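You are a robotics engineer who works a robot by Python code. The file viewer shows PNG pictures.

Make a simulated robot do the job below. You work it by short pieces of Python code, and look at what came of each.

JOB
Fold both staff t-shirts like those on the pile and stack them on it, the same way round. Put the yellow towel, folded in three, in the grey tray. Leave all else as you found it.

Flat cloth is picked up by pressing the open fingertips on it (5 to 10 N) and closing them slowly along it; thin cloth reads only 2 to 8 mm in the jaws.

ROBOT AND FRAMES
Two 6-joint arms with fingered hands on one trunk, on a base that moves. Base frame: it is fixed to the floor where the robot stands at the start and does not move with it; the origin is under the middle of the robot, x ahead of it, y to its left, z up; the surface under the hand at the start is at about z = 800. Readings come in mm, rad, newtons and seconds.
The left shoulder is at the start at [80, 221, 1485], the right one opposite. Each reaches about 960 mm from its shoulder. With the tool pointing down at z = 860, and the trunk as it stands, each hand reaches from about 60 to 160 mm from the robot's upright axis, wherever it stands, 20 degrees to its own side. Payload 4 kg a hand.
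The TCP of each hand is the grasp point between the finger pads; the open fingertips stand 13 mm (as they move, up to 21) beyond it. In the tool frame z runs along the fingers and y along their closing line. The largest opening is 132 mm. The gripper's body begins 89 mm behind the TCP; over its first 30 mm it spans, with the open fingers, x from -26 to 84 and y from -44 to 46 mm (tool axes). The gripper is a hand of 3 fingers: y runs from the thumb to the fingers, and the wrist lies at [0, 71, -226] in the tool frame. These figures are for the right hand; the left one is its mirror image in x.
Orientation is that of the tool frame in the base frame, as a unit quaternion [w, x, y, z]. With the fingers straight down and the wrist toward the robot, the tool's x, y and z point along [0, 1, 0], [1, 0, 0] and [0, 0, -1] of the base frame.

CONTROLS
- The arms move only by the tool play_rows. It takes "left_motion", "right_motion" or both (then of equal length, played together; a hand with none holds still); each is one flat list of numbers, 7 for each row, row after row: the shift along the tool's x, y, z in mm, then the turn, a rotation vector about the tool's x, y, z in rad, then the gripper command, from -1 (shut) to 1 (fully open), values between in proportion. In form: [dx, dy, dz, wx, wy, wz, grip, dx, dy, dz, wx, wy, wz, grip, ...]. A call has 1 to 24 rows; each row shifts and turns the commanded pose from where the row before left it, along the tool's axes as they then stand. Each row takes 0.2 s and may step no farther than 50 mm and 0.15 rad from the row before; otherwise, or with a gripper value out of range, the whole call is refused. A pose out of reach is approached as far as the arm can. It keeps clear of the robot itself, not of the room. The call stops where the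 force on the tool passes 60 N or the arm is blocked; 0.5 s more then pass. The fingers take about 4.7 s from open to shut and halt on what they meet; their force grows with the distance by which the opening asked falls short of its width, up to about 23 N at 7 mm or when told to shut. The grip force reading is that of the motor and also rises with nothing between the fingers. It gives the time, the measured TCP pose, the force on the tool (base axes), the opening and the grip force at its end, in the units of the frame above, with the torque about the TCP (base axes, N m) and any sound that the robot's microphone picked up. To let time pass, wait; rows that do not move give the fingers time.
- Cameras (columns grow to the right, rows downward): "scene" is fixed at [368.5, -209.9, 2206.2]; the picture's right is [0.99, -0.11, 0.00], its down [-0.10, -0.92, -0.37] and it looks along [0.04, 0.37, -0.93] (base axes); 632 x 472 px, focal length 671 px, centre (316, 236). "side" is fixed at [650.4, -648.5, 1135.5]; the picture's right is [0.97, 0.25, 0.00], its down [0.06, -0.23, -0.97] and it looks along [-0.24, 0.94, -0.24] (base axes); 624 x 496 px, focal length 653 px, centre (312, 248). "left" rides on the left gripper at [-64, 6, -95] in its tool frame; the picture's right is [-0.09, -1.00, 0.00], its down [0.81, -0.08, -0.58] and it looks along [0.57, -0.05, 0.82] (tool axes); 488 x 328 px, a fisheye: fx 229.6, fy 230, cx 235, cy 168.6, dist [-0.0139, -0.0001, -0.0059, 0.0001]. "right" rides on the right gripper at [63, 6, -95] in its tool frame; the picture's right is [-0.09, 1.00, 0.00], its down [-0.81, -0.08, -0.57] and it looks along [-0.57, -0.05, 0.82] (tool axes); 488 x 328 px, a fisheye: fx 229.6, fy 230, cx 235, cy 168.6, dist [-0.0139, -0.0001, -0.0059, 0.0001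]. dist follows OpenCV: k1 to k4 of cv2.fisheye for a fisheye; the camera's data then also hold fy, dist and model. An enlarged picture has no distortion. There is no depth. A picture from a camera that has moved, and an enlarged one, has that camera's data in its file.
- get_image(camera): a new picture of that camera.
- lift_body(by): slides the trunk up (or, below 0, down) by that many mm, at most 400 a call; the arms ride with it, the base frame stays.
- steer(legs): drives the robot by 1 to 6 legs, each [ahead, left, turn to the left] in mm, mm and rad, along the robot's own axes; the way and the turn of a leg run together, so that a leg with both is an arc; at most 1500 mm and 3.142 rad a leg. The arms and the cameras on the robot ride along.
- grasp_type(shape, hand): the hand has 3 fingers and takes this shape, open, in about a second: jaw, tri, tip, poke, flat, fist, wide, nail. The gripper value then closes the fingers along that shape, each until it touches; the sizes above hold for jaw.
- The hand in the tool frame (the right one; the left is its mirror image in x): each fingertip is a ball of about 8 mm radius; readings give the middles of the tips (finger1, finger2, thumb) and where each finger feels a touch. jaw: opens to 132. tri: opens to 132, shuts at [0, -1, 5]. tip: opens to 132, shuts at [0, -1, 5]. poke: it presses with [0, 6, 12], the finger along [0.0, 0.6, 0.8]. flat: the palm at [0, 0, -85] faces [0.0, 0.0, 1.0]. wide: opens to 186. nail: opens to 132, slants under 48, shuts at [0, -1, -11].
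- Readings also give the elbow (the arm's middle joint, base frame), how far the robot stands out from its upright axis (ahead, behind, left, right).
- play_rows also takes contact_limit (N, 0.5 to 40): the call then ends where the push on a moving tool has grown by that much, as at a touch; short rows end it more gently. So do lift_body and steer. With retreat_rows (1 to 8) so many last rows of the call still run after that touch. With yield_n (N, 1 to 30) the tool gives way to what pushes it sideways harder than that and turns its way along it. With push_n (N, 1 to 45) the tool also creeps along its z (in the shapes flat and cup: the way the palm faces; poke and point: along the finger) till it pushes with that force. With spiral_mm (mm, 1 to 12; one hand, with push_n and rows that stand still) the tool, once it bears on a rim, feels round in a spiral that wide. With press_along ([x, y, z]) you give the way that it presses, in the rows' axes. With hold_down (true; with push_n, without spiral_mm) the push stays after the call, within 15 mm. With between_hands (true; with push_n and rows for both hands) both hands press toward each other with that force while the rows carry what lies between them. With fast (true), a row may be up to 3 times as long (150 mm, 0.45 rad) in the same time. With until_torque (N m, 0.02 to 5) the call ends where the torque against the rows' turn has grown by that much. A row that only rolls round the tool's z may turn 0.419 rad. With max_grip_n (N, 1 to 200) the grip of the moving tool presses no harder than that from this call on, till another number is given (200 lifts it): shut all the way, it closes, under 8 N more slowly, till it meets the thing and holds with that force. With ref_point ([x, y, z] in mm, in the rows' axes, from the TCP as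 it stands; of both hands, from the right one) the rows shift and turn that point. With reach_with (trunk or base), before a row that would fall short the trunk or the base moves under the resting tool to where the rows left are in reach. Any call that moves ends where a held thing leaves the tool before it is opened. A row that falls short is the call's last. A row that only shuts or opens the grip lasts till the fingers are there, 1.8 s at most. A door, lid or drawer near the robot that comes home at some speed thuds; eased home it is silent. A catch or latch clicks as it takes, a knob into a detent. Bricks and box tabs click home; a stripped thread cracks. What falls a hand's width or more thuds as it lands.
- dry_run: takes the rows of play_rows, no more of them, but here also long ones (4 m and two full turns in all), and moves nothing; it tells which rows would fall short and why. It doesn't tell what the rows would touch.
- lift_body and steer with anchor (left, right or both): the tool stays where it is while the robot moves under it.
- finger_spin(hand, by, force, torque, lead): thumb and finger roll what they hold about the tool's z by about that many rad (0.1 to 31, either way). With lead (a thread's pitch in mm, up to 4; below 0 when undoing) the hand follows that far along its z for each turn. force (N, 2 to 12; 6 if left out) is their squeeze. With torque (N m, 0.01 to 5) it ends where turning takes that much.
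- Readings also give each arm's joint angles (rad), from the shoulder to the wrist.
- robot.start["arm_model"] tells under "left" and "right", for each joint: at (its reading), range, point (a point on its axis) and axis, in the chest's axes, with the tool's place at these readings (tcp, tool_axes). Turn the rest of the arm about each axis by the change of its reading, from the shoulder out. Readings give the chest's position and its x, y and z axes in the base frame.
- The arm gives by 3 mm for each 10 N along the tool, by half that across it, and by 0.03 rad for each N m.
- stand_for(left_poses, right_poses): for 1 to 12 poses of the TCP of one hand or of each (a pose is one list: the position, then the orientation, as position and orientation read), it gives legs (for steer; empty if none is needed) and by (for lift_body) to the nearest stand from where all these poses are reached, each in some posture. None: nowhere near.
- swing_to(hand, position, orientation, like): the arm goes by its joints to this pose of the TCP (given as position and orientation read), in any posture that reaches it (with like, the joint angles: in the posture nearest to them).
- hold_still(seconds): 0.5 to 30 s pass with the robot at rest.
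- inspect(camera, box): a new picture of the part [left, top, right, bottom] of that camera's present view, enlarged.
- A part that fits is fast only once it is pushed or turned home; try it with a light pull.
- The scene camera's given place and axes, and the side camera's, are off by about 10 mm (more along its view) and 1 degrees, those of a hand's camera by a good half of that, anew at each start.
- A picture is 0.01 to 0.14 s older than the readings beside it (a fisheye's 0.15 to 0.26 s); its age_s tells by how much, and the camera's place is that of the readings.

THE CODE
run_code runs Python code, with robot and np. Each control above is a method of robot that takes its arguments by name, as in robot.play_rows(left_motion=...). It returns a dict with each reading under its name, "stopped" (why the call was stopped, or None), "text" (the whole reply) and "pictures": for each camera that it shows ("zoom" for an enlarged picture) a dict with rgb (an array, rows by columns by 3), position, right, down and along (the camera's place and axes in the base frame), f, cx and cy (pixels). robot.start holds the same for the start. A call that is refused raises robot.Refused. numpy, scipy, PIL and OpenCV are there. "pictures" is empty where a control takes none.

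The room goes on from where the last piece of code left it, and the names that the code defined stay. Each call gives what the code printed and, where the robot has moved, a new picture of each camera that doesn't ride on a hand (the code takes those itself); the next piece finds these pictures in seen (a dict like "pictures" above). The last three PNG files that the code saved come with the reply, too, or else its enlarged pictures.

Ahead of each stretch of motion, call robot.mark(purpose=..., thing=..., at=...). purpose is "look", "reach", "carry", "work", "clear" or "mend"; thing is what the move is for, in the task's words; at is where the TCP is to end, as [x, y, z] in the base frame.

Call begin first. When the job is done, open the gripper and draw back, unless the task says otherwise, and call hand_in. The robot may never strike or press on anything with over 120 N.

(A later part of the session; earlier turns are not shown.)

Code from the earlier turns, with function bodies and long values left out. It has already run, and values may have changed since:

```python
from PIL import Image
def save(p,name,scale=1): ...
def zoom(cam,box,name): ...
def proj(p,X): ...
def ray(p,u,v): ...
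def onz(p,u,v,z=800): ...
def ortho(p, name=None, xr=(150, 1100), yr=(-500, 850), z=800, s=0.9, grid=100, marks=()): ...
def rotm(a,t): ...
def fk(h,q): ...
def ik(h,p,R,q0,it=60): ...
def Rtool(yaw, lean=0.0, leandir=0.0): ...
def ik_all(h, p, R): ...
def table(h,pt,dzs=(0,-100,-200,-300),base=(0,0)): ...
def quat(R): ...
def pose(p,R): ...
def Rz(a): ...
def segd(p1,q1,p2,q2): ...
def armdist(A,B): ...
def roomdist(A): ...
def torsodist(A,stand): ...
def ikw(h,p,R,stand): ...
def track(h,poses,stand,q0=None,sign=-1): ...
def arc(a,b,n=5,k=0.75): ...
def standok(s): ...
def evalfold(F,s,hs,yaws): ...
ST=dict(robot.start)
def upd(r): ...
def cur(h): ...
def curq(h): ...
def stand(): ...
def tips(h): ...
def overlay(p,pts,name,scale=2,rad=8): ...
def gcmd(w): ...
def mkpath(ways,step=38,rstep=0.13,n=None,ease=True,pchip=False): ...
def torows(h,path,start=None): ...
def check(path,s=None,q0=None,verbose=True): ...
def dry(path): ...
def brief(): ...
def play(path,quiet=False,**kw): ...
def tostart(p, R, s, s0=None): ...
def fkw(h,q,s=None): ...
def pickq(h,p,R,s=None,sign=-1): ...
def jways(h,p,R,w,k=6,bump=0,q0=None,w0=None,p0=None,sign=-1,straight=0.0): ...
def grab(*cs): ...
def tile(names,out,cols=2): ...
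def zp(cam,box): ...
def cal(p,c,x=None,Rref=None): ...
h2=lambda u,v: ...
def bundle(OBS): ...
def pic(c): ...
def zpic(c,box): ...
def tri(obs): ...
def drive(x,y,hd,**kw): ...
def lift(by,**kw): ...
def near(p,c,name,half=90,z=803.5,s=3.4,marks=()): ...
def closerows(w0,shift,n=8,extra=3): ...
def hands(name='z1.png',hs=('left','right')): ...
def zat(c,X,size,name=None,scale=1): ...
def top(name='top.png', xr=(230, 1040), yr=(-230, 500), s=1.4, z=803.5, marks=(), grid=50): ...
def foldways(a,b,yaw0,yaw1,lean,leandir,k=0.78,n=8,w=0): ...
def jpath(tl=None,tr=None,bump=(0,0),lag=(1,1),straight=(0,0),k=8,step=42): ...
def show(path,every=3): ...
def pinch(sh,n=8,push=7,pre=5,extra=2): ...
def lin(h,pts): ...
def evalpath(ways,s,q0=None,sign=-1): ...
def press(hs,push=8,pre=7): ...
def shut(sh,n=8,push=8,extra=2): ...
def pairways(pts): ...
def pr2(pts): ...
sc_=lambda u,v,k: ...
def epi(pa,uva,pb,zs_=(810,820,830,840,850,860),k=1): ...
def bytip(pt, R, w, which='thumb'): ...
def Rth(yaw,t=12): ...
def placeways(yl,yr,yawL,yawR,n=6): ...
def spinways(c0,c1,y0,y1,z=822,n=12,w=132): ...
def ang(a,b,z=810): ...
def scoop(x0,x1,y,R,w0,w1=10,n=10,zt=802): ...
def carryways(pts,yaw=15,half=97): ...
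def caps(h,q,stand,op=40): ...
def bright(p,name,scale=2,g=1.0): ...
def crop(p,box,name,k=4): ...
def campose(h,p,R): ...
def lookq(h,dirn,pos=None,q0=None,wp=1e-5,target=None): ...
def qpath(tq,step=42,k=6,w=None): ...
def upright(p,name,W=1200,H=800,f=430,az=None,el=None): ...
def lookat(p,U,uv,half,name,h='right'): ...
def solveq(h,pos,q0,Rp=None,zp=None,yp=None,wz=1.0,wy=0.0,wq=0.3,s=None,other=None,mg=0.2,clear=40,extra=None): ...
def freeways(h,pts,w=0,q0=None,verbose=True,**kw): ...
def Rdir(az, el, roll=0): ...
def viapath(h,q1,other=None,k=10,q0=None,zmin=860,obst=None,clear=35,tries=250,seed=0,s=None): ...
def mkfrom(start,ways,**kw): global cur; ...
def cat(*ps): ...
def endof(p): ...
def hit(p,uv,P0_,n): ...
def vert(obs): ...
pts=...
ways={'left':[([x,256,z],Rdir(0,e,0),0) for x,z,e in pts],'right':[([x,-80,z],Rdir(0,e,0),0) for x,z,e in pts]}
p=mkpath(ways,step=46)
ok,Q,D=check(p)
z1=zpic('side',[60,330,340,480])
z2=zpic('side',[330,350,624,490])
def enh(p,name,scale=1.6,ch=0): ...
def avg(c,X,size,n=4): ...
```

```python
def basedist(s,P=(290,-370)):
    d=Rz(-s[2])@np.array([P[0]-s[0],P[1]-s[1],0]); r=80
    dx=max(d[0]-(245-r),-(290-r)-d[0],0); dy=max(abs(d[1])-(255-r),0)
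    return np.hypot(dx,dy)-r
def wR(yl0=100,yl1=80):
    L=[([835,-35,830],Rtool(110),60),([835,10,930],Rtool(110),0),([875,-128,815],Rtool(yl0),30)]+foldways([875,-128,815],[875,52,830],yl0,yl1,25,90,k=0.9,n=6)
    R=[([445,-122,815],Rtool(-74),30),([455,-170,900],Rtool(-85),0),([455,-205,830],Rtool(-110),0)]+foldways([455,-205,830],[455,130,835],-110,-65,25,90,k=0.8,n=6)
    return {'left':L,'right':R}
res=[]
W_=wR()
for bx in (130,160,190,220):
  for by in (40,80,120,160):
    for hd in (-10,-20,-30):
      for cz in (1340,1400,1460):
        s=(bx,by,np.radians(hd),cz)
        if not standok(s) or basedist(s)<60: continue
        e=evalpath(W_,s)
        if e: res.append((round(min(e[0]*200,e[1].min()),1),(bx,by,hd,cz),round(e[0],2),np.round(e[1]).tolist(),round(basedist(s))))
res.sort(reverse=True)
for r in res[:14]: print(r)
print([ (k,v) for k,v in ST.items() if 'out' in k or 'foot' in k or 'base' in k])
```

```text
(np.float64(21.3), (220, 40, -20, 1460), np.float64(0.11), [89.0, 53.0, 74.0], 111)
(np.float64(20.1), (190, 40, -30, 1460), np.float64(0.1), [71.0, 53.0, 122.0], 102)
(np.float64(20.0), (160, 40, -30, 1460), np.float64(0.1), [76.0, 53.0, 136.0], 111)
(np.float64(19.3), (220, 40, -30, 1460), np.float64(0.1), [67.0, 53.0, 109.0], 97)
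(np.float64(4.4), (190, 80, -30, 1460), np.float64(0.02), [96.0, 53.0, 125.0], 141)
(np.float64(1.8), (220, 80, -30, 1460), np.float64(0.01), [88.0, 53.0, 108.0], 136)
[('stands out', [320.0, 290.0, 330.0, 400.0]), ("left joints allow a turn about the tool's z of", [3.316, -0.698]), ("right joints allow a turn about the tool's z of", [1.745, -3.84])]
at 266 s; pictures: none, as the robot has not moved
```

```python
print(robot.start['text'][:1500])
for s in [(220,40,np.radians(-20),1460),(190,40,np.radians(-30),1460),(220,40,np.radians(-20),1400)]:
    for h in W_:
        print(s,h)
        for p,R,w in W_[h]:
            so=[a for a in ikw(h,p,R,s) if a[0][4]<0]
            print('  ',np.round(p),(np.round(so[0][0],2),round(so[0][1],2)) if so else None)
    break
```

```text
time_s: 0.0
left_position: [728.1, 221.6, 953.4]
left_orientation: [0.175, 0.685, 0.685, 0.174]
left_force: [0.0, 0.0, 0.0]
left_ft_torque: [0.0, 0.0, 0.0]
left_gripper_width: 131.9
left_gripper_force: 0.1
left_shape: jaw
left_fingertips: [[-12.5, 74.2, 5.0], [11.3, 74.1, 5.3], [0.0, -74.7, 3.6]]
left_joint angles: [0.0, 0.641, 0.0, 0.986, 0.0, -1.824, 0.0]
left_elbow: [335.0, 221.0, 1207.0]
right_position: [558.0, 103.9, 943.1]
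right_orientation: [0.0, 0.707, 0.707, -0.001]
right_force: [0.0, 0.0, 0.0]
right_ft_torque: [0.0, 0.0, 0.0]
right_gripper_width: 131.9
right_gripper_force: 0.2
right_shape: jaw
right_fingertips: [[11.9, 74.8, 4.8], [-12.3, 73.6, 5.3], [0.6, -74.8, 3.4]]
right_joint angles: [-0.536, 0.824, 0.0, 0.604, 0.372, -2.021, 0.597]
right_elbow: [339.0, -67.0, 1257.0]
trunk travel left (down, up): [-737.0, 103.0]
robot x, y, heading: [2.6, -0.1, 0.0]
stands out: [810.0, 290.0, 290.0, 320.0]
chest position: [5.2, 1.4, 1484.5]
chest axes: [[1.0, 0.0, -0.0035], [0.0, 1.0, -0.0009], [0.0035, 0.0009, 1.0]]
(220, 40, np.float64(-0.3490658503988659), 1460) left
   [835 -35 830] (array([-0.06,  0.28,  1.23,  0.56, -1.07,  2.16]), np.float64(0.84))
   [835  10 930] (array([ 0.03,  0.24,  1.59,  0.54, -1.38,  2.26]), np.float64(0.62))
   [ 875 -128  815] (array([-0.17,  0.64,  0.62,  0.69, -0.9 ,  1.92]), np.float64(0.58))
   [ 875. -110.  857.] (array([-0.16,  0.57,  0.88,  0.56, -1.11,  2.03]), np.float64(0.84))
   [875. -78. 889.] (array([-0.13,  0.53,  1.04,  0.48, -1.3 ,  2.04]), np.float64(0.71))
   [875. -38. 904.] (array([-0.09,  0.51,  1.13,  0.44, -1.44,  2.  ]), np.float64(0.57))
   [875.   2. 896.] (array([-0.05,  0.49,  1.14,  0.39, -1.51,  1.92]), np.float64(0.5))
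   [875.  34. 869.] (array([-0.02,  0.49,  1.06,  0.34, -1.51,  1.83]), np.float64(0.5))
   [875.  52. 830.] (array([-0.02,  0.54,  0.86,  0.28, -1.42,  1.75]), np.float64(0.58))
(220, 40, np.float64(-0.3490658503988659), 1460) right
   [ 445 -122  815] (array([-0.36, -0.35,  1.87,  0.68, -1.7 ,  1.34]), np.float64(0.3))
   [ 455 -170  900] (array([-0.16, -0.36,  2.12,  0.71, -1.9 ,  1.49]), np.float64(0.11))
   [ 455 -205  830] (array([-0.  , -0.41,  1.96,  0.7 , -1.55,  1.56]), np.float64(0.45))
   [ 455. -171.  898.] (array([-0.08, -0.41,  2.14,  0.78, -1.74,  1.66]), np.float64(0.27))
   [ 455. -111.  947.] (array([-0.26, -0.39,  2.25,  0.87, -1.77,  1.8 ]), np.float64(0.23))
   [455. -38. 966.] (array([-0.51, -0.35,  2.25,  0.91, -1.68,  1.9 ]), np.float64(0.31))
   [455.  36. 950.] (array([-0.73, -0.29,  2.13,  0.95, -1.53,  1.87]), np.float64(0.43))
   [455.  96. 901.] (array([-0.86, -0.23,  1.91,  1.01, -1.38,  1.7 ]), np.float64(0.63))
   [455. 130. 835.] (array([-0.92, -0.15,  1.62,  1.12, -1.3 ,  1.4 ]), np.float64(0.71))
at 266 s; pictures: none, as the robot has not moved
```

```python
W_=wR(); W_['right'][1]=([455,-170,900],Rtool(-85,12,-20),0)
res=[]
for bx in (170,190,210):
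  for by in (40,60,80):
    for hd in (-15,-22,-28):
      for cz in (1420,1450,1480):
        s=(bx,by,np.radians(hd),cz)
        if not standok(s) or basedist(s)<70: continue
        e=evalpath(W_,s)
        if e: res.append((round(min(e[0]*200,e[1].min()),1),(bx,by,hd,cz),round(e[0],2),np.round(e[1]).tolist(),round(basedist(s))))
res.sort(reverse=True)
for r in res[:8]: print(r)
```

```text
(np.float64(51.6), (210, 40, -28, 1480), np.float64(0.26), [83.0, 53.0, 109.0], 99)
(np.float64(41.8), (210, 40, -22, 1450), np.float64(0.21), [80.0, 53.0, 87.0], 106)
(np.float64(40.8), (210, 60, -28, 1480), np.float64(0.2), [96.0, 53.0, 107.0], 119)
(np.float64(39.7), (210, 40, -28, 1450), np.float64(0.2), [67.0, 53.0, 107.0], 99)
(np.float64(39.6), (170, 40, -28, 1450), np.float64(0.2), [73.0, 53.0, 125.0], 107)
(np.float64(39.5), (190, 40, -28, 1450), np.float64(0.2), [70.0, 53.0, 117.0], 102)
(np.float64(36.6), (190, 40, -28, 1480), np.float64(0.18), [86.0, 53.0, 118.0], 102)
(np.float64(32.2), (190, 40, -22, 1450), np.float64(0.16), [83.0, 53.0, 98.0], 106)
at 266 s; pictures: none, as the robot has not moved
```

```python
SR=(200,45,np.radians(-26),1465)
R0=Rdir(0,-42,0); ways={}
for h,y in (('left',255.5),('right',-80.3)):
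    ways[h]=[bytip([277,y,804.5],R0,10),bytip([270,y,804.5],R0,22),bytip([250,y,803],R0,30),bytip([226,y,798],R0,34),([222,y,860],R0,36)]
    print([np.round(a[0]) for a in ways[h]])
p1=mkpath(ways,n=11,pchip=True,ease=False); ok,Q,D=check(p1)
tl=tostart([835,-35,935],Rtool(110,10,-30),SR); tr=tostart([450,-125,925],Rtool(-74,22,-20),SR)
print(np.round(tl[0]),np.round(tr[0]))
w2={}
for h,t,w in (('left',tl,70),('right',tr,26)):
    q0=Q[h][-1]; q1=pickq(h,t[0],t[1]); pa=p1[h][-1][0]; v=[]
    for u in np.arange(1,7)/6:
        pp,RR=fkw(h,q0+(q1-q0)*u)
        pl=pa+(t[0]-pa)*np.array([u**1.5,u**1.5,1-(1-u)**2])
        v.append((pl if u<1 else t[0],RR if u<1 else t[1],36+(w-36)*u))
    w2[h]=v
p2=mkfrom(endof(p1),w2,step=44); full=cat(p1,p2); ok,Q,D=check(full)
```

```text
[array([283., 256., 826.]), array([280., 256., 830.]), array([263., 256., 832.]), array([240., 256., 828.]), array([222., 256., 860.])]
[array([283., -80., 826.]), array([280., -80., 830.]), array([263., -80., 832.]), array([240., -80., 828.]), array([222., -80., 860.])]
left rows 11 margin 0.40 jump 0.05 bad [] q [-0.52 -0.75  1.82 -0.08 -0.96  0.55]
right rows 11 margin 0.48 jump 0.07 bad [] q [-1.03 -0.67  1.81 -0.13 -1.07  1.09]
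clear arm/room/torso [165.  66.  96.] at [0 0 0]
[ 580.  273. 1029.] [ 276.   21. 1019.]
left rows 32 margin 0.40 jump 0.11 bad [] q [ 0.08  0.16  1.65  0.57 -1.19  2.21]
right rows 32 margin 0.29 jump 0.07 bad [] q [-0.57 -0.44  2.24  0.52 -1.59  1.36]
clear arm/room/torso [140.  66.  91.] at [20  0 22]
at 266 s; pictures: none, as the robot has not moved
```

```python
for h,y in (('left',255.5),('right',-80.3)):
    ways[h]=[bytip([272,y,804.5],R0,11),bytip([266,y,804.5],R0,22),bytip([246,y,803],R0,30),bytip([222,y,798],R0,34),([222,y,860],R0,36)]
p1=mkpath(ways,n=11,pchip=True,ease=False)
robot.mark(purpose='clear',thing='red staff t-shirt',at=[222,255,860]); r=play(p1,quiet=True)
if not r['stopped']:
    p2=mkpath(w2,step=44); ok,Q,D=check(p2)
    robot.mark(purpose='reach',thing='red staff t-shirt',at=[835,-35,935]); play(p2,quiet=True)
    drive(*SR[:3]); lift(SR[3]-stand()[3])
    top('top.png',xr=(180,1040),yr=(-230,520),s=1.3); hands('h.png')
```

```text
left rows 21 margin 0.39 jump 0.12 bad [] q [ 0.08  0.16  1.65  0.57 -1.19  2.21]
right rows 21 margin 0.29 jump 0.06 bad [] q [-0.57 -0.44  2.24  0.52 -1.59  1.36]
clear arm/room/torso [140. 108.  91.] at [ 9  0 11]
left [830.6, -30.2, 1029.7] F [0.2, -1.2, 0.2] w 69.5 gf 0.1 tipz [1012.8 1009.2 1024.2]
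right [446.8, -120.8, 1019.8] F [0.1, -0.8, -1.1] w 25.9 gf 0.1 tipz [1015.6 1008.6 1002.2]
t 276.9 stand [ 1.9880e+02  4.6400e+01 -4.4800e-01  1.5592e+03] stopped None
left [831.5, -30.2, 935.4] F [-0.3, -0.5, 0.3] w 69.5 gf 0.0 tipz [918.6 915.1 929.8]
right [447.6, -121.3, 926.3] F [-0.3, -0.9, -0.3] w 25.9 gf 0.0 tipz [922.1 915.1 908.7]
t 278.5 stand [ 1.9880e+02  4.6400e+01 -4.4800e-01  1.4647e+03] stopped None
at 279 s; pictures: scene, side, top.png, h.png
```

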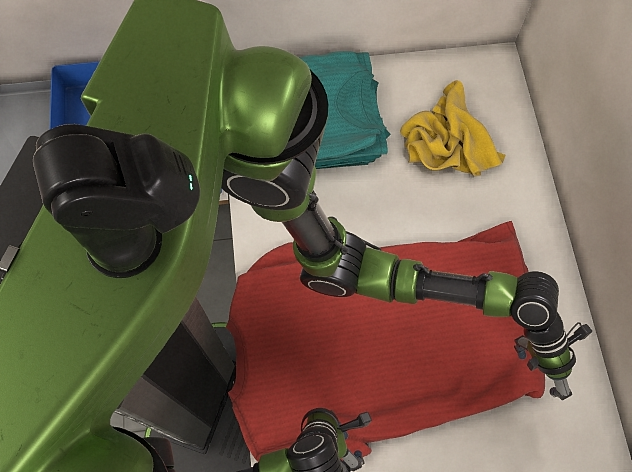

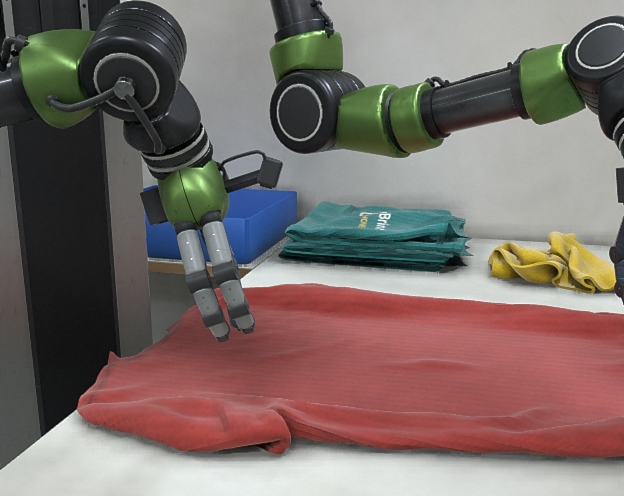

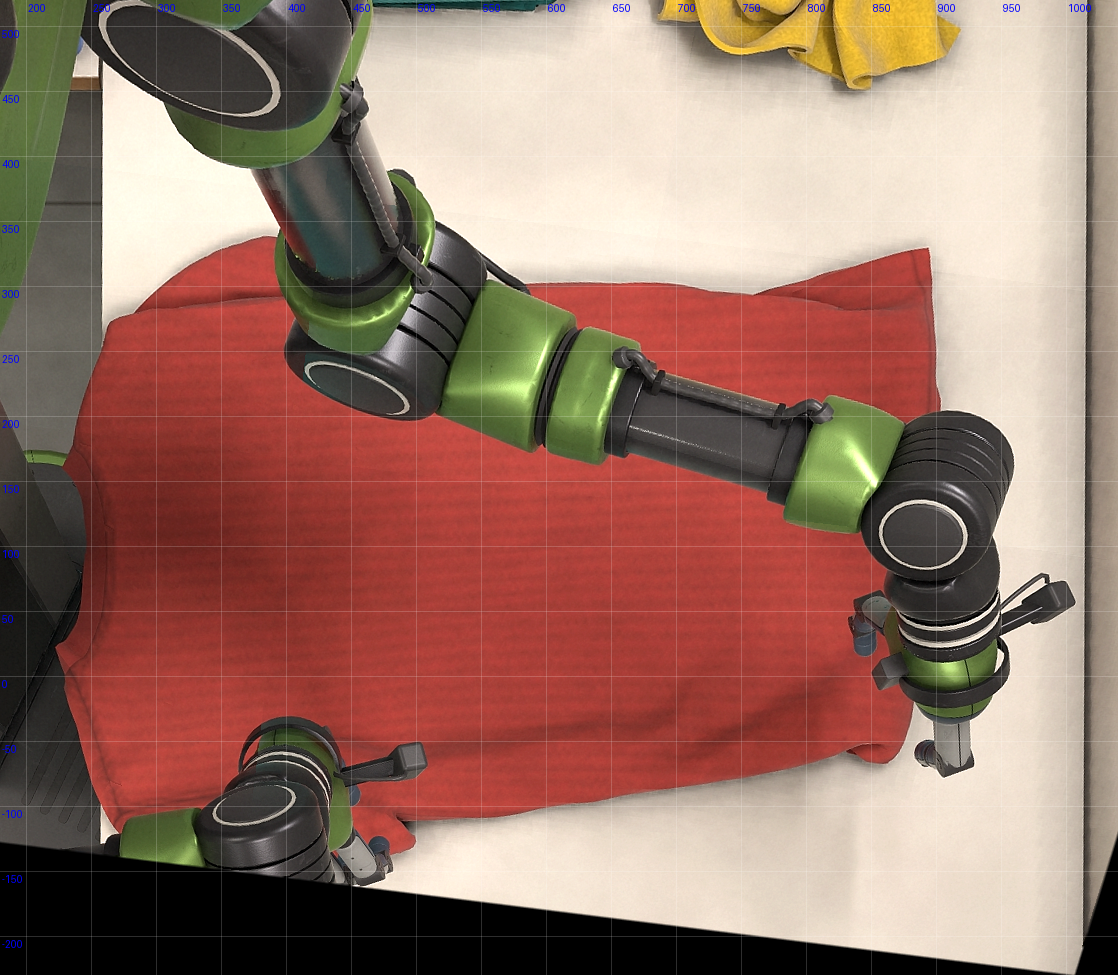

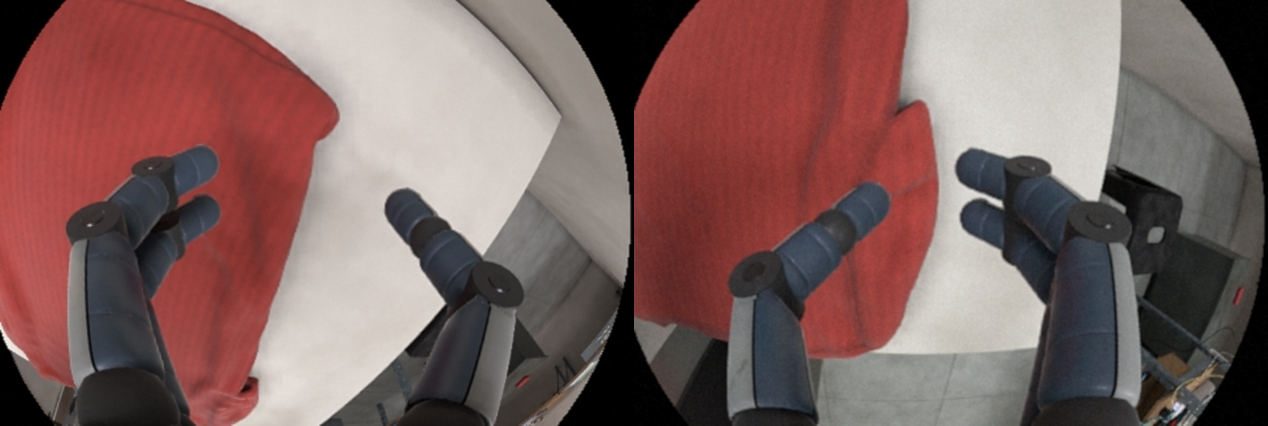

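```python
def havg(h,box,n=3):
    zs=[zpic(h,box) for _ in range(n)]; z=dict(zs[0]); z['rgb']=np.mean([np.asarray(q['rgb'],float) for q in zs],0); return z
ZL=havg('left',[110,0,290,170]); ZR=havg('right',[140,50,280,280])
enh(ZL,'a.png',2.2); enh(ZR,'b.png',2.2)
PL=pic('left'); PR=pic('right')
near(PL,[830,-20],'c.png',half=90,z=815); near(PR,[430,-115],'d.png',half=90,z=815); tile(['c.png','d.png'],'e.png')
print(np.round(ZL['position']),np.round(ZR['position']))
```

```text
[ 873.    3. 1041.] [ 473. -100. 1038.]
at 279 s; pictures: a.png, b.png, e.png
```

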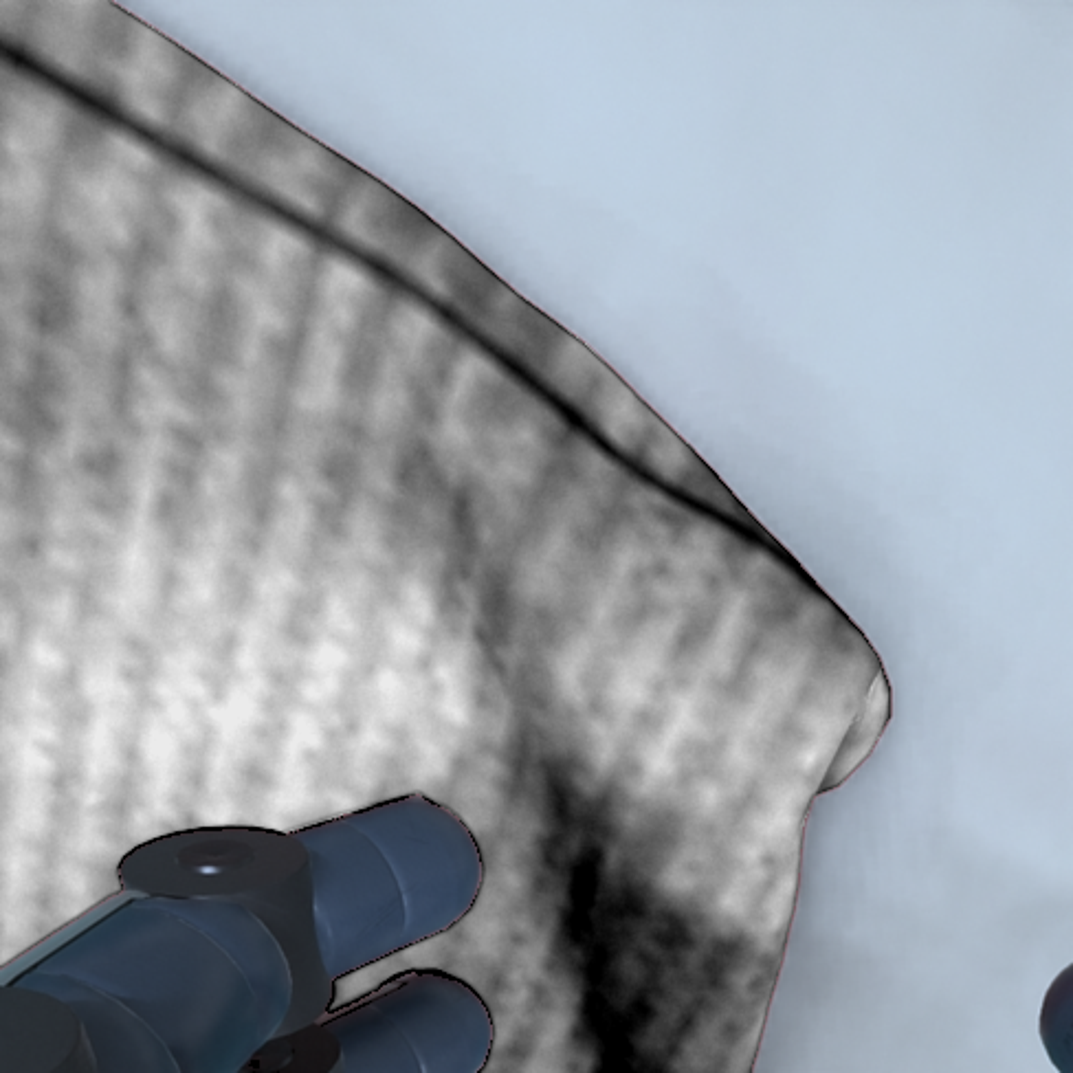

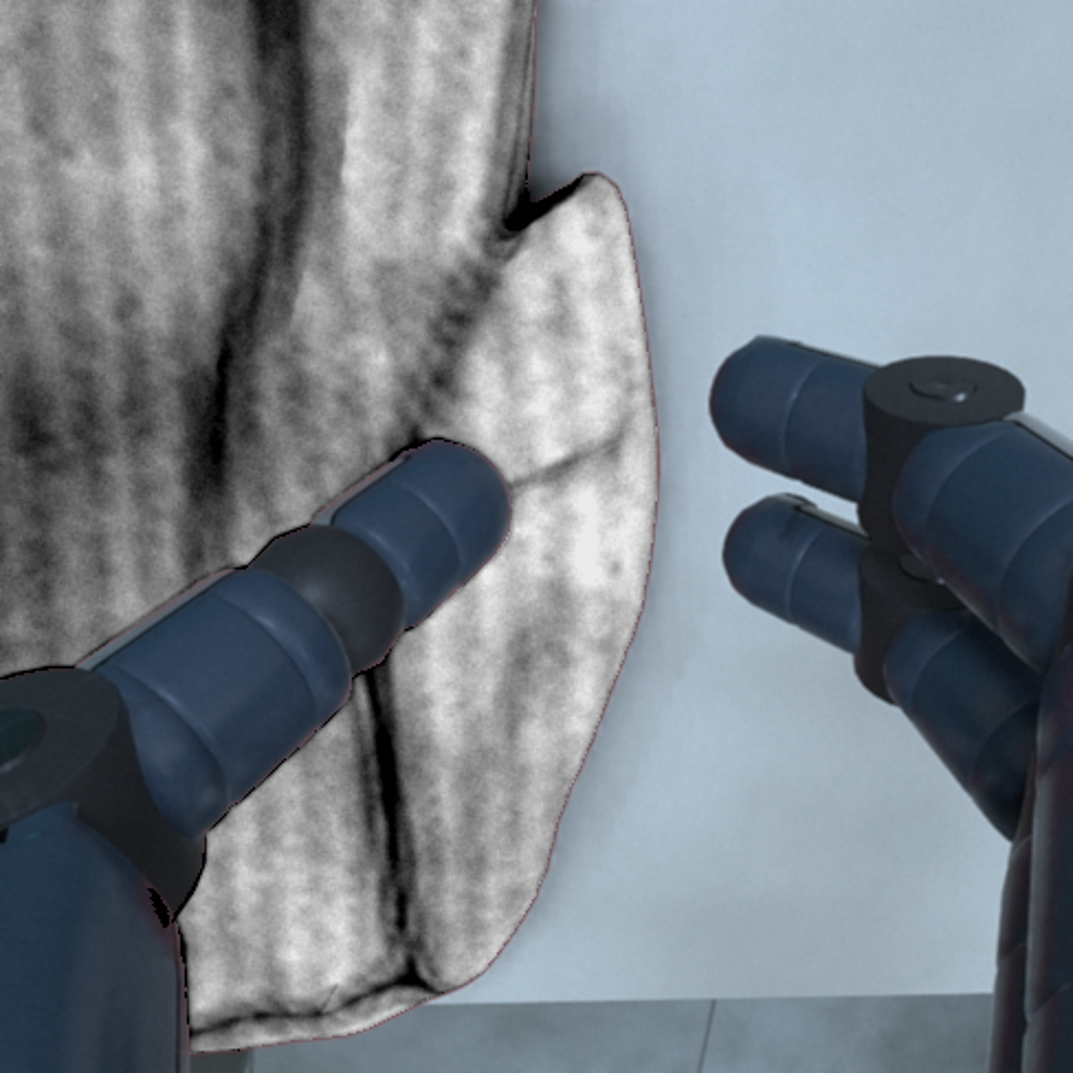

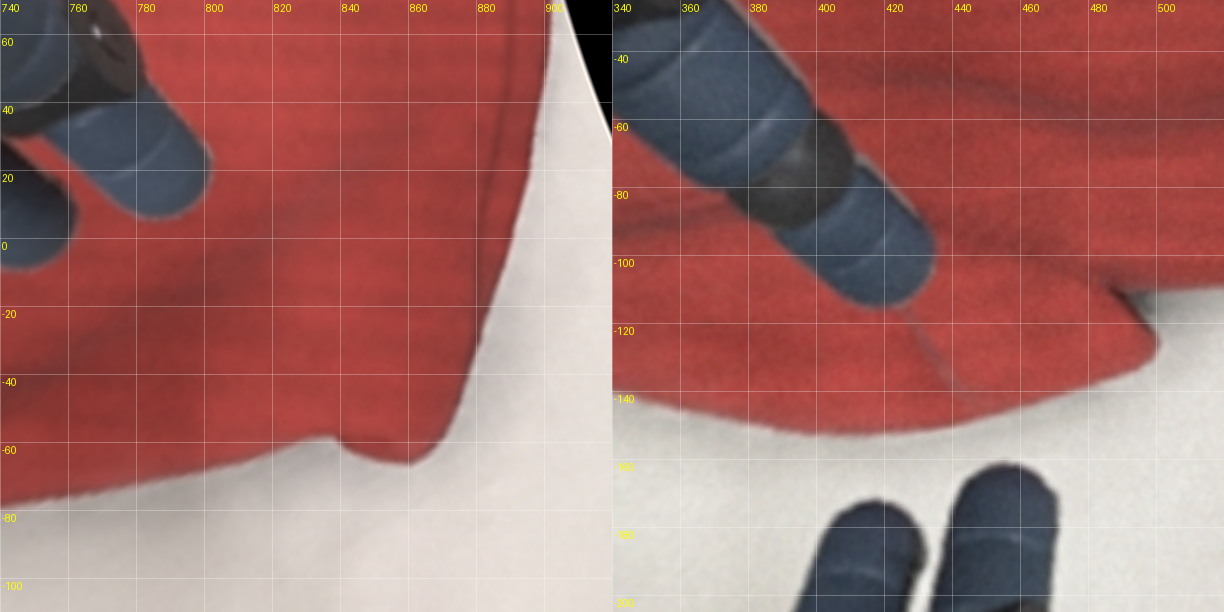

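```python
RLp=Rtool(102); RRp=Rtool(-90)
tL=np.array([819.5,-51,821]); tR=np.array([398,-140,821])
ways={'left':[(tL+[4,6,55],Rtool(104,4,-30),36),(tL+[0,0,18],RLp,27),(tL,RLp,26)],'right':[(tR+[18,5,55],Rtool(-84,9,-20),26),(tR+[1,0,18],Rtool(-89,2,-20),26),(tR,RRp,26)]}
p=mkpath(ways,step=22,pchip=True); ok,Q,D=check(p)
if ok:
    robot.mark(purpose='reach',thing='red staff t-shirt',at=tL.tolist()); play(p)
    print({h:np.round(tips(h)).tolist() for h in ways}); hands('h.png')
```

```text
left rows 7 margin 0.81 jump 0.09 bad [] q [ 0.03  0.29  1.18  0.62 -1.11  2.01]
right rows 7 margin 0.33 jump 0.07 bad [] q [-0.34 -0.41  1.91  0.69 -1.6   1.45]
clear arm/room/torso [194. 104. 111.] at [0 6 6]
left [819.2, -51.5, 820.6] F [0.2, -0.5, 0.8] w 26.4 gf 0.1 tipz [807.8 807.8 808.4]
right [397.8, -139.7, 820.7] F [-0.6, 1.1, 0.9] w 27.6 gf 0.0 tipz [807.6 807.7 809.9]
t 280.5 stand [ 1.9880e+02  4.6400e+01 -4.4800e-01  1.4648e+03] stopped None
{'left': [[827.0, -29.0, 816.0], [803.0, -35.0, 816.0], [824.0, -73.0, 816.0]], 'right': [[410.0, -160.0, 816.0], [386.0, -162.0, 816.0], [398.0, -118.0, 818.0]]}
at 281 s; pictures: scene, side, h.png
```

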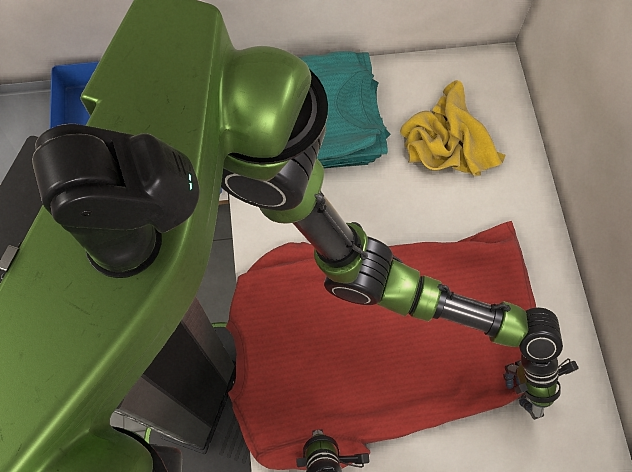

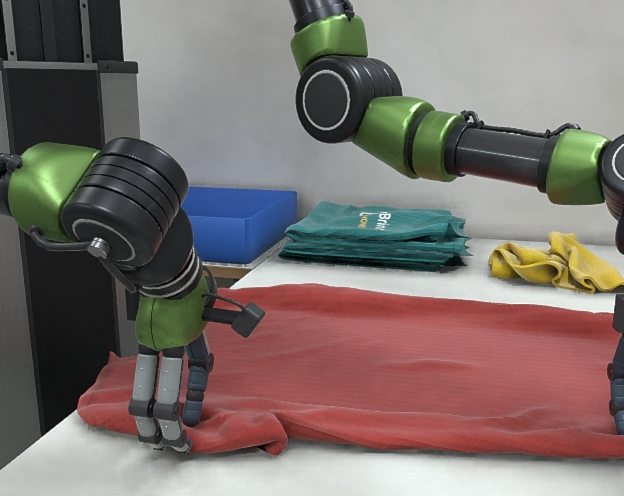

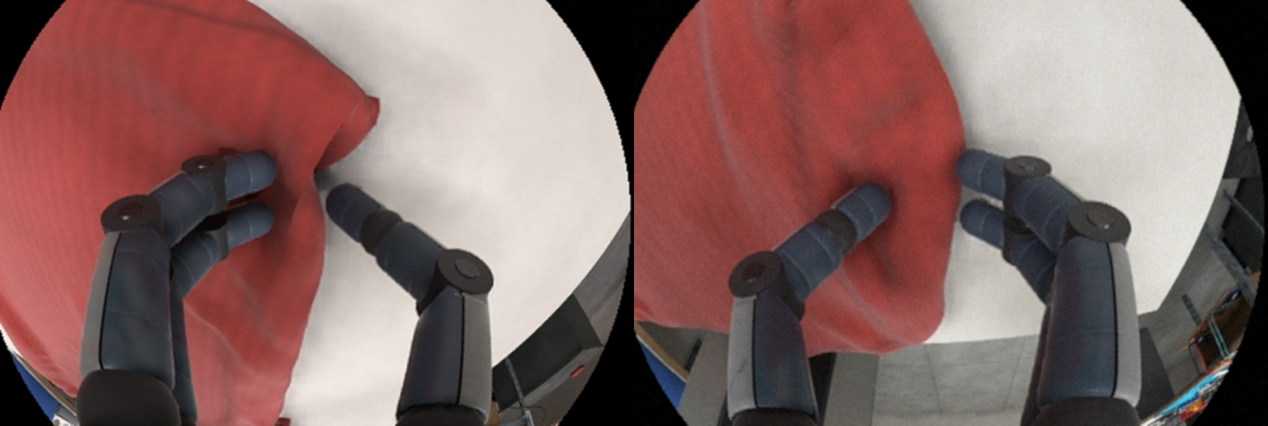

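```python
ZL=havg('left',[215,45,315,160]); enh(ZL,'a.png',2.0); save(ZL,'b.png',1.5) if False else None
Image.fromarray(np.clip(ZL['rgb']*1.2,0,255).astype(np.uint8)).resize((976,976)).save('b.png')
```

```text
at 281 s; pictures: a.png, b.png
```

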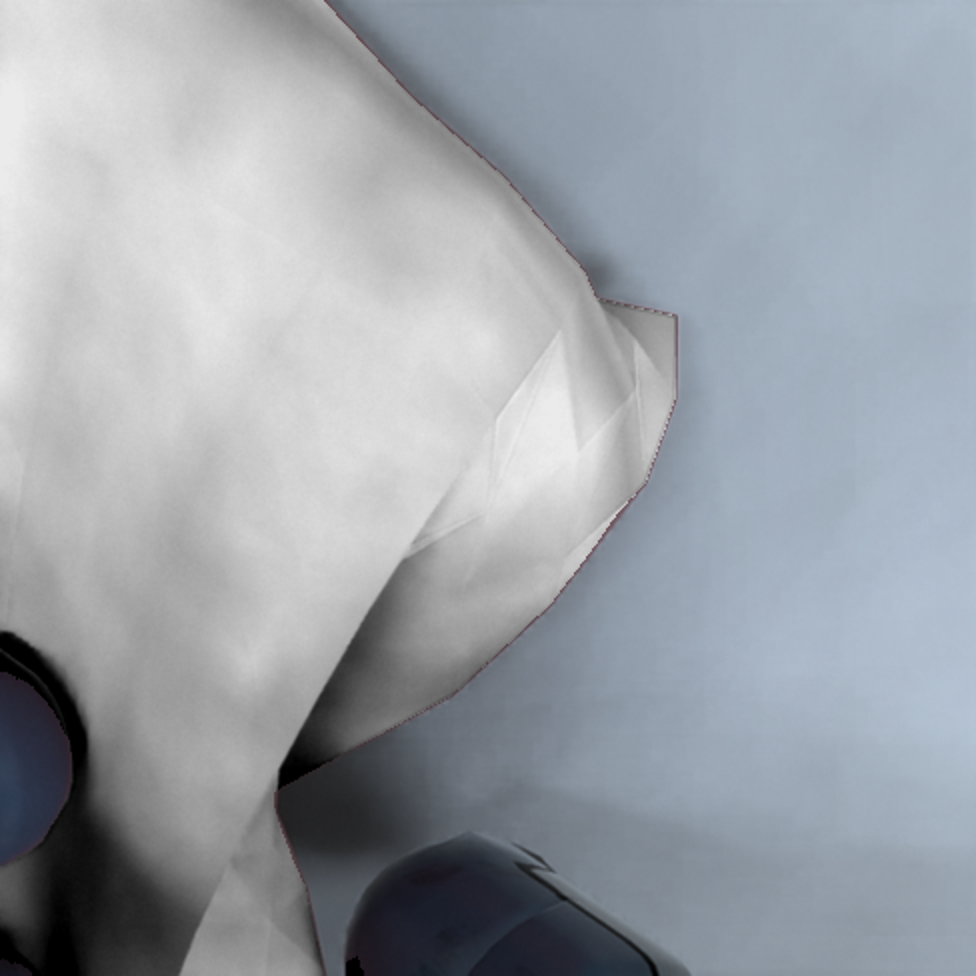

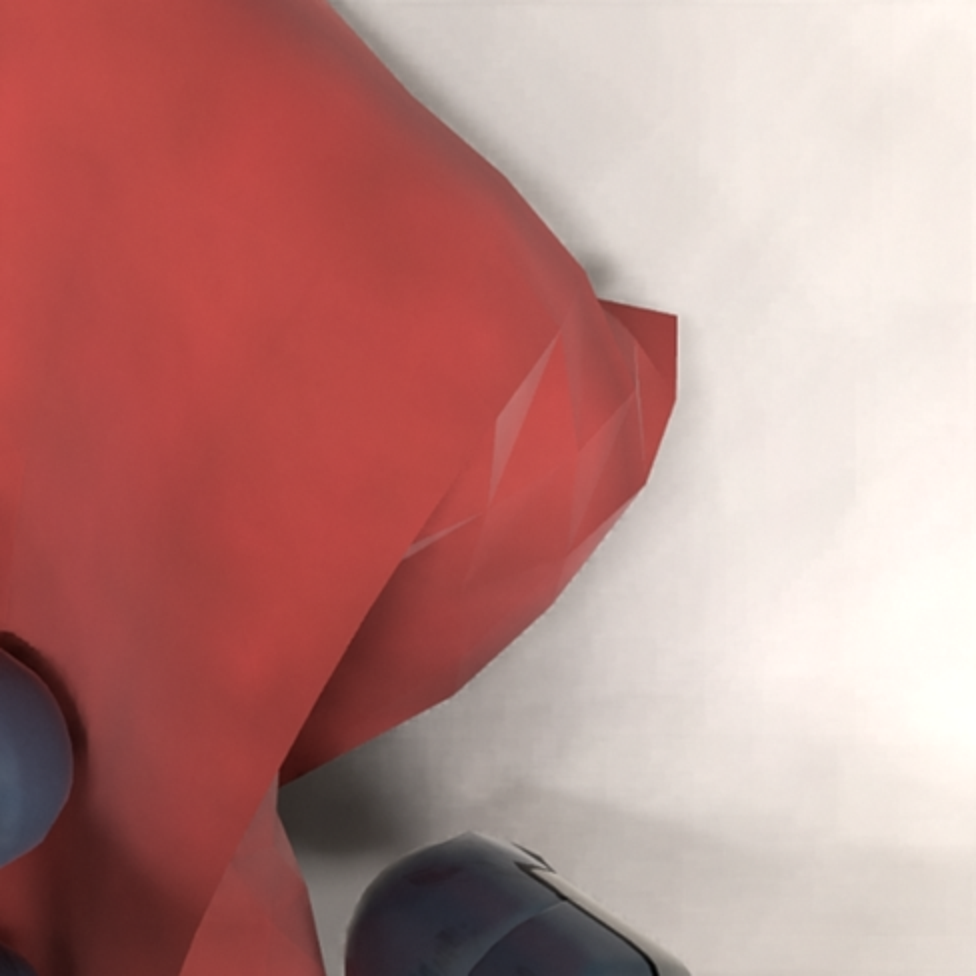

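```python
robot.mark(purpose='reach',thing='red staff t-shirt',at=[817,-40,819])
press(['left','right'],5,3)
shut({'left':10,'right':-10},n=6,push=5)
print({h:np.round(tips(h)).tolist() for h in ways})
pl=cur('left')[0]; pr=cur('right')[0]
ways={'left':[(pl+[0,4,30],Rtool(101,10,-90),0),(pl+[0,14,62],Rtool(100,28,-90),0),(pl+[0,22,85],Rtool(100,42,-90),0)],
      'right':[(pr+[0,2,30],Rtool(-90,10,-70),0),(pr+[0,6,64],Rtool(-90,28,-75),0),(pr+[0,12,92],Rtool(-90,42,-80),0)]}
p=mkpath(ways,step=22); ok,Q,D=check(p)
if ok and min(ST['left_gripper_width'],ST['right_gripper_width'])>4:
    robot.mark(purpose='work',thing='red staff t-shirt',at=np.round(ways['left'][-1][0]).tolist()); play(p); hands('h.png')
```

```text
touch {'left': ([806.0, 805.9, 806.5], 2.5), 'right': ([806.8, 805.9, 808.1], 0.9)}
left [816.9, -41.8, 815.0] F [0.4, -1.0, 5.9] w 14.8 gf 22.8 tipz [805.4 805.1 806.7]
right [397.5, -129.8, 814.2] F [-0.8, -1.3, 5.6] w 10.0 gf 23.3 tipz [802.5 803.6 805.6]
t 284.6 stand [ 1.9880e+02  4.6400e+01 -4.4800e-01  1.4648e+03] stopped None
{'left': [[827.0, -31.0, 813.0], [804.0, -36.0, 813.0], [819.0, -50.0, 815.0]], 'right': [[410.0, -136.0, 811.0], [385.0, -137.0, 812.0], [397.0, -123.0, 814.0]]}
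left rows 8 margin 0.63 jump 0.13 bad [] q [ 0.38  0.19  1.25  1.45 -1.38  1.58]
right rows 8 margin 0.34 jump 0.14 bad [] q [-1.15 -0.34  2.08 -0.09 -1.67  2.21]
clear arm/room/torso [141. 106. 121.] at [7 0 0]
left [817.7, -18.8, 897.8] F [-1.4, -0.8, -0.5] w 10.9 gf 23.4 tipz [880.6 883.6 895. ]
right [397.5, -117.4, 904.9] F [-1.7, -2.3, -1.5] w 9.5 gf 23.1 tipz [900.  898.5 892.3]
t 286.9 stand [ 1.9880e+02  4.6400e+01 -4.4800e-01  1.4648e+03] stopped None
at 287 s; pictures: scene, side, h.png
```

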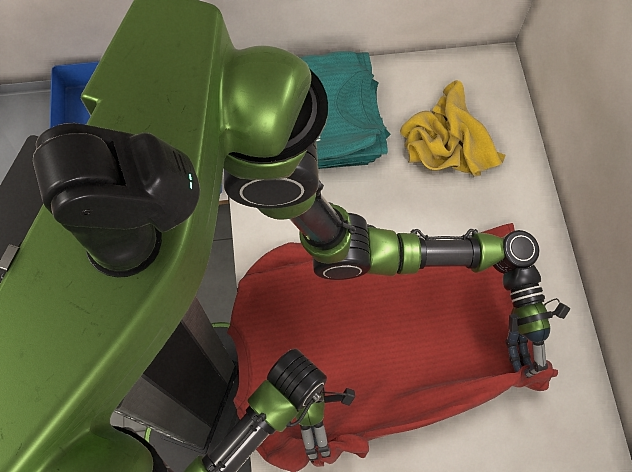

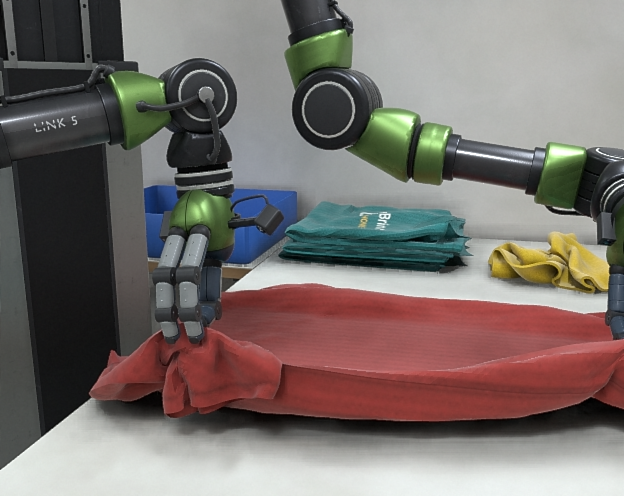

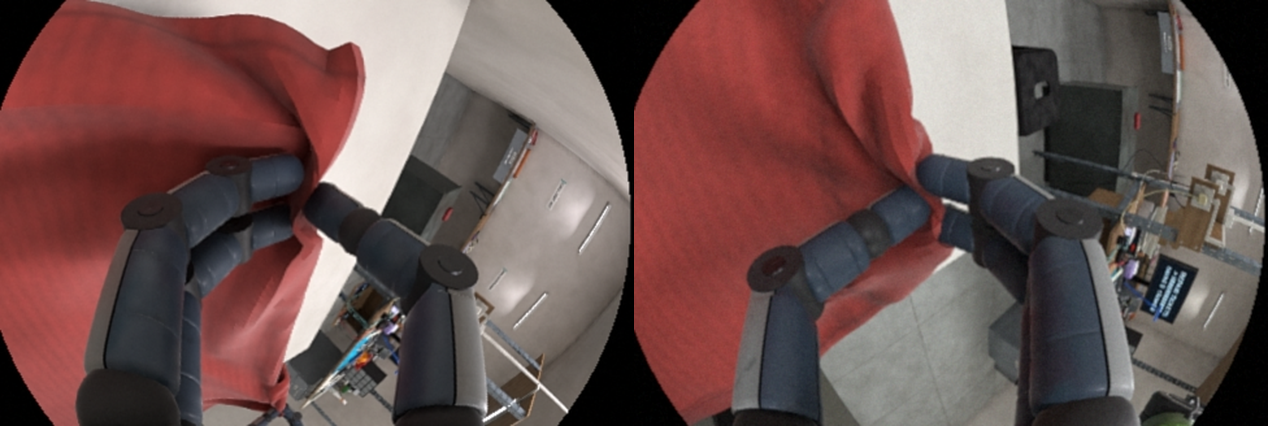

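```python
save(zpic('side',[80,300,330,450]),'a.png',1.8); save(zpic('side',[420,290,624,450]),'b.png',1.8)
ZL=havg('left',[190,0,330,180]); Image.fromarray(np.clip(ZL['rgb']*1.2,0,255).astype(np.uint8)).resize((800,800)).save('c1.png')
z=zat('scene',[840,-40,870],200); Image.fromarray(z['rgb']).resize((1071,800)).save('c2.png')
im=Image.new('RGB',(1871,800)); im.paste(Image.open('c1.png'),(0,0)); im.paste(Image.open('c2.png'),(800,0)); im.save('c.png')
```

```text
at 287 s; pictures: c1.png, c2.png, c.png
```

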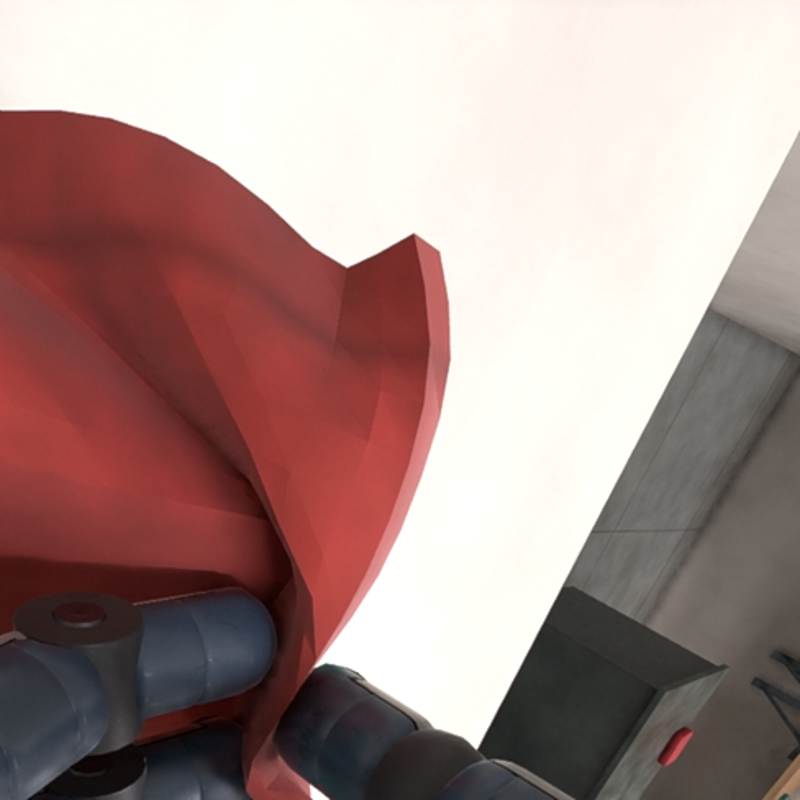

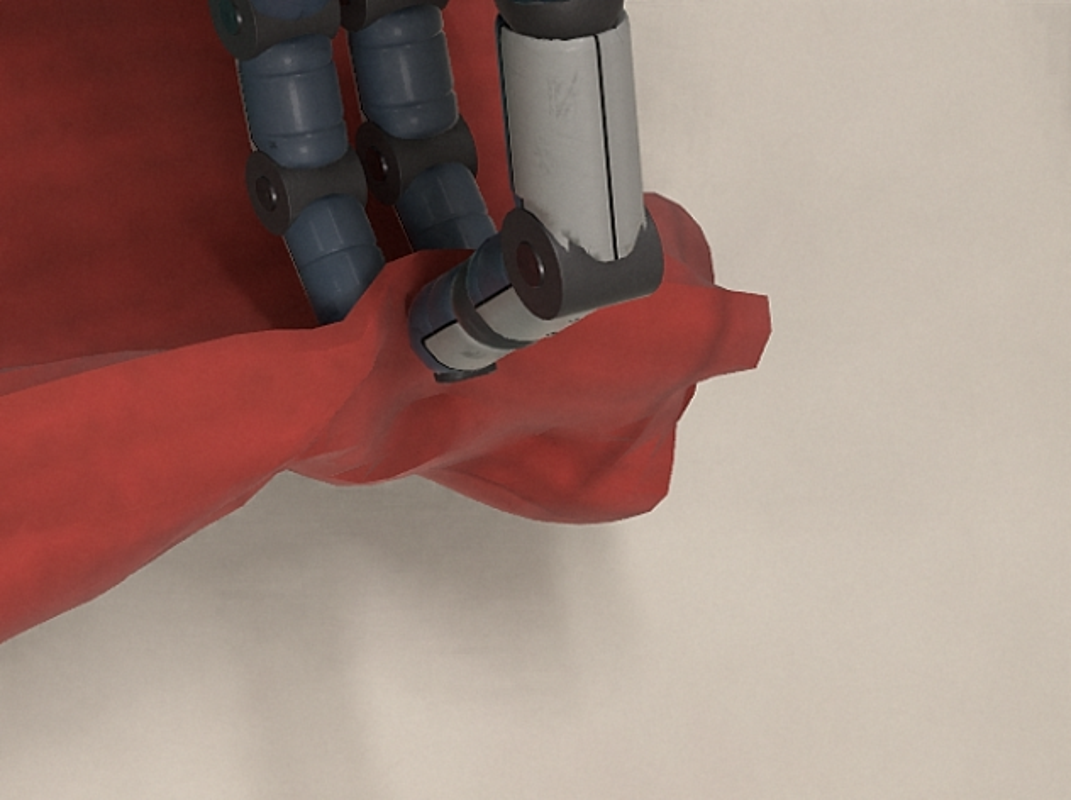

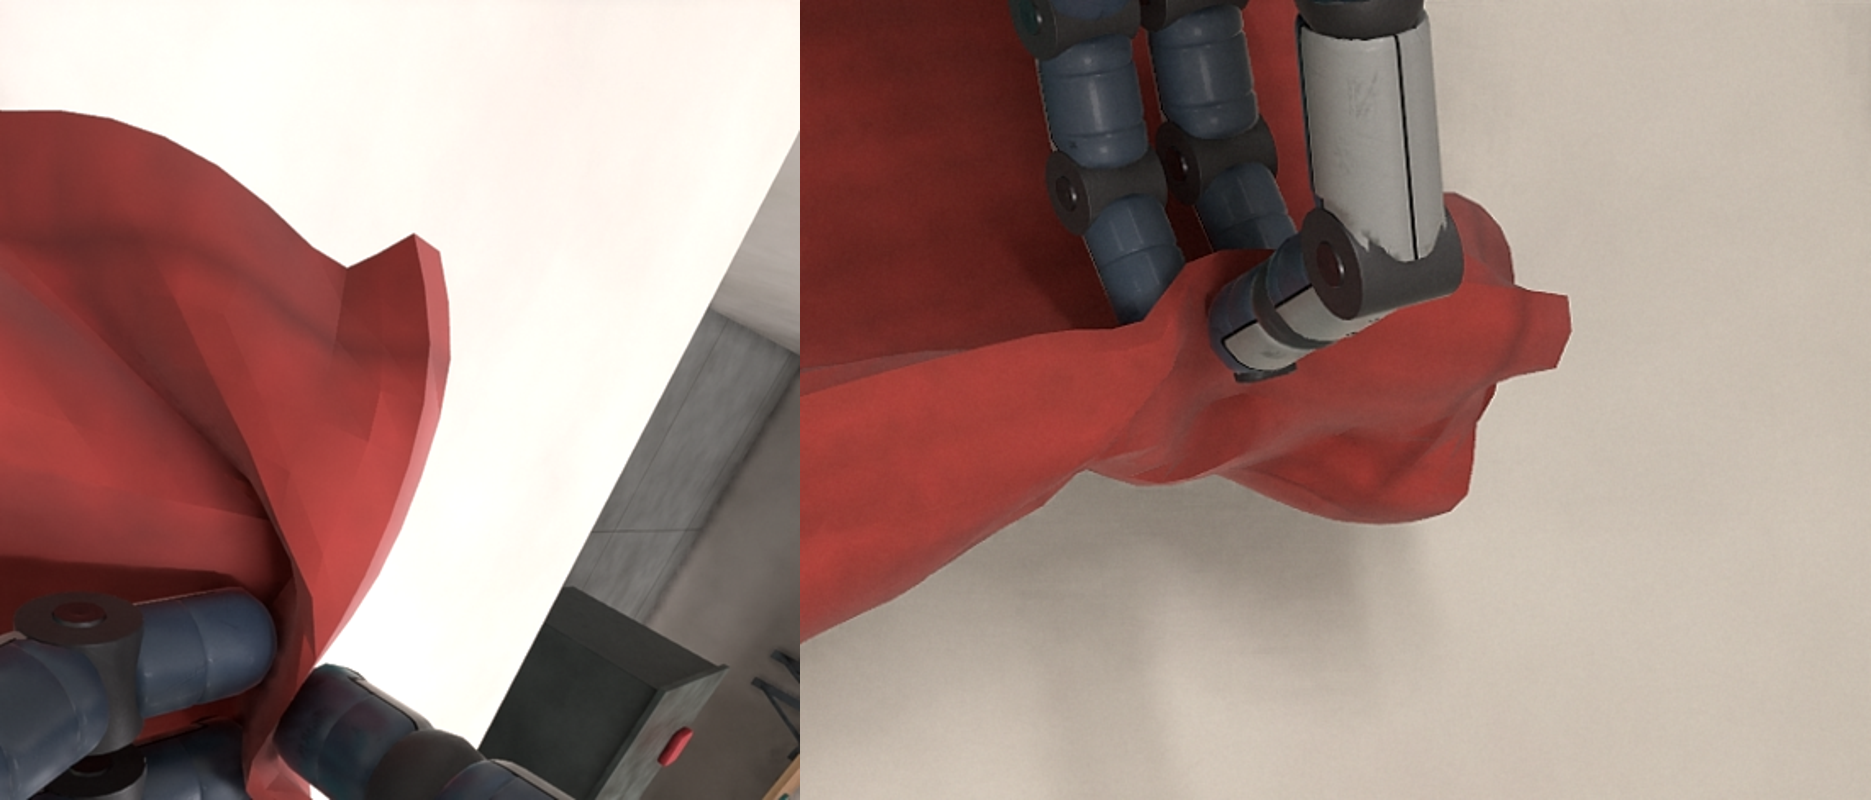

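```python
save(zpic('side',[80,300,330,450]),'a.png',1.8); save(zpic('side',[420,290,624,450]),'b.png',1.8)
```

```text
at 287 s; pictures: a.png, b.png
```

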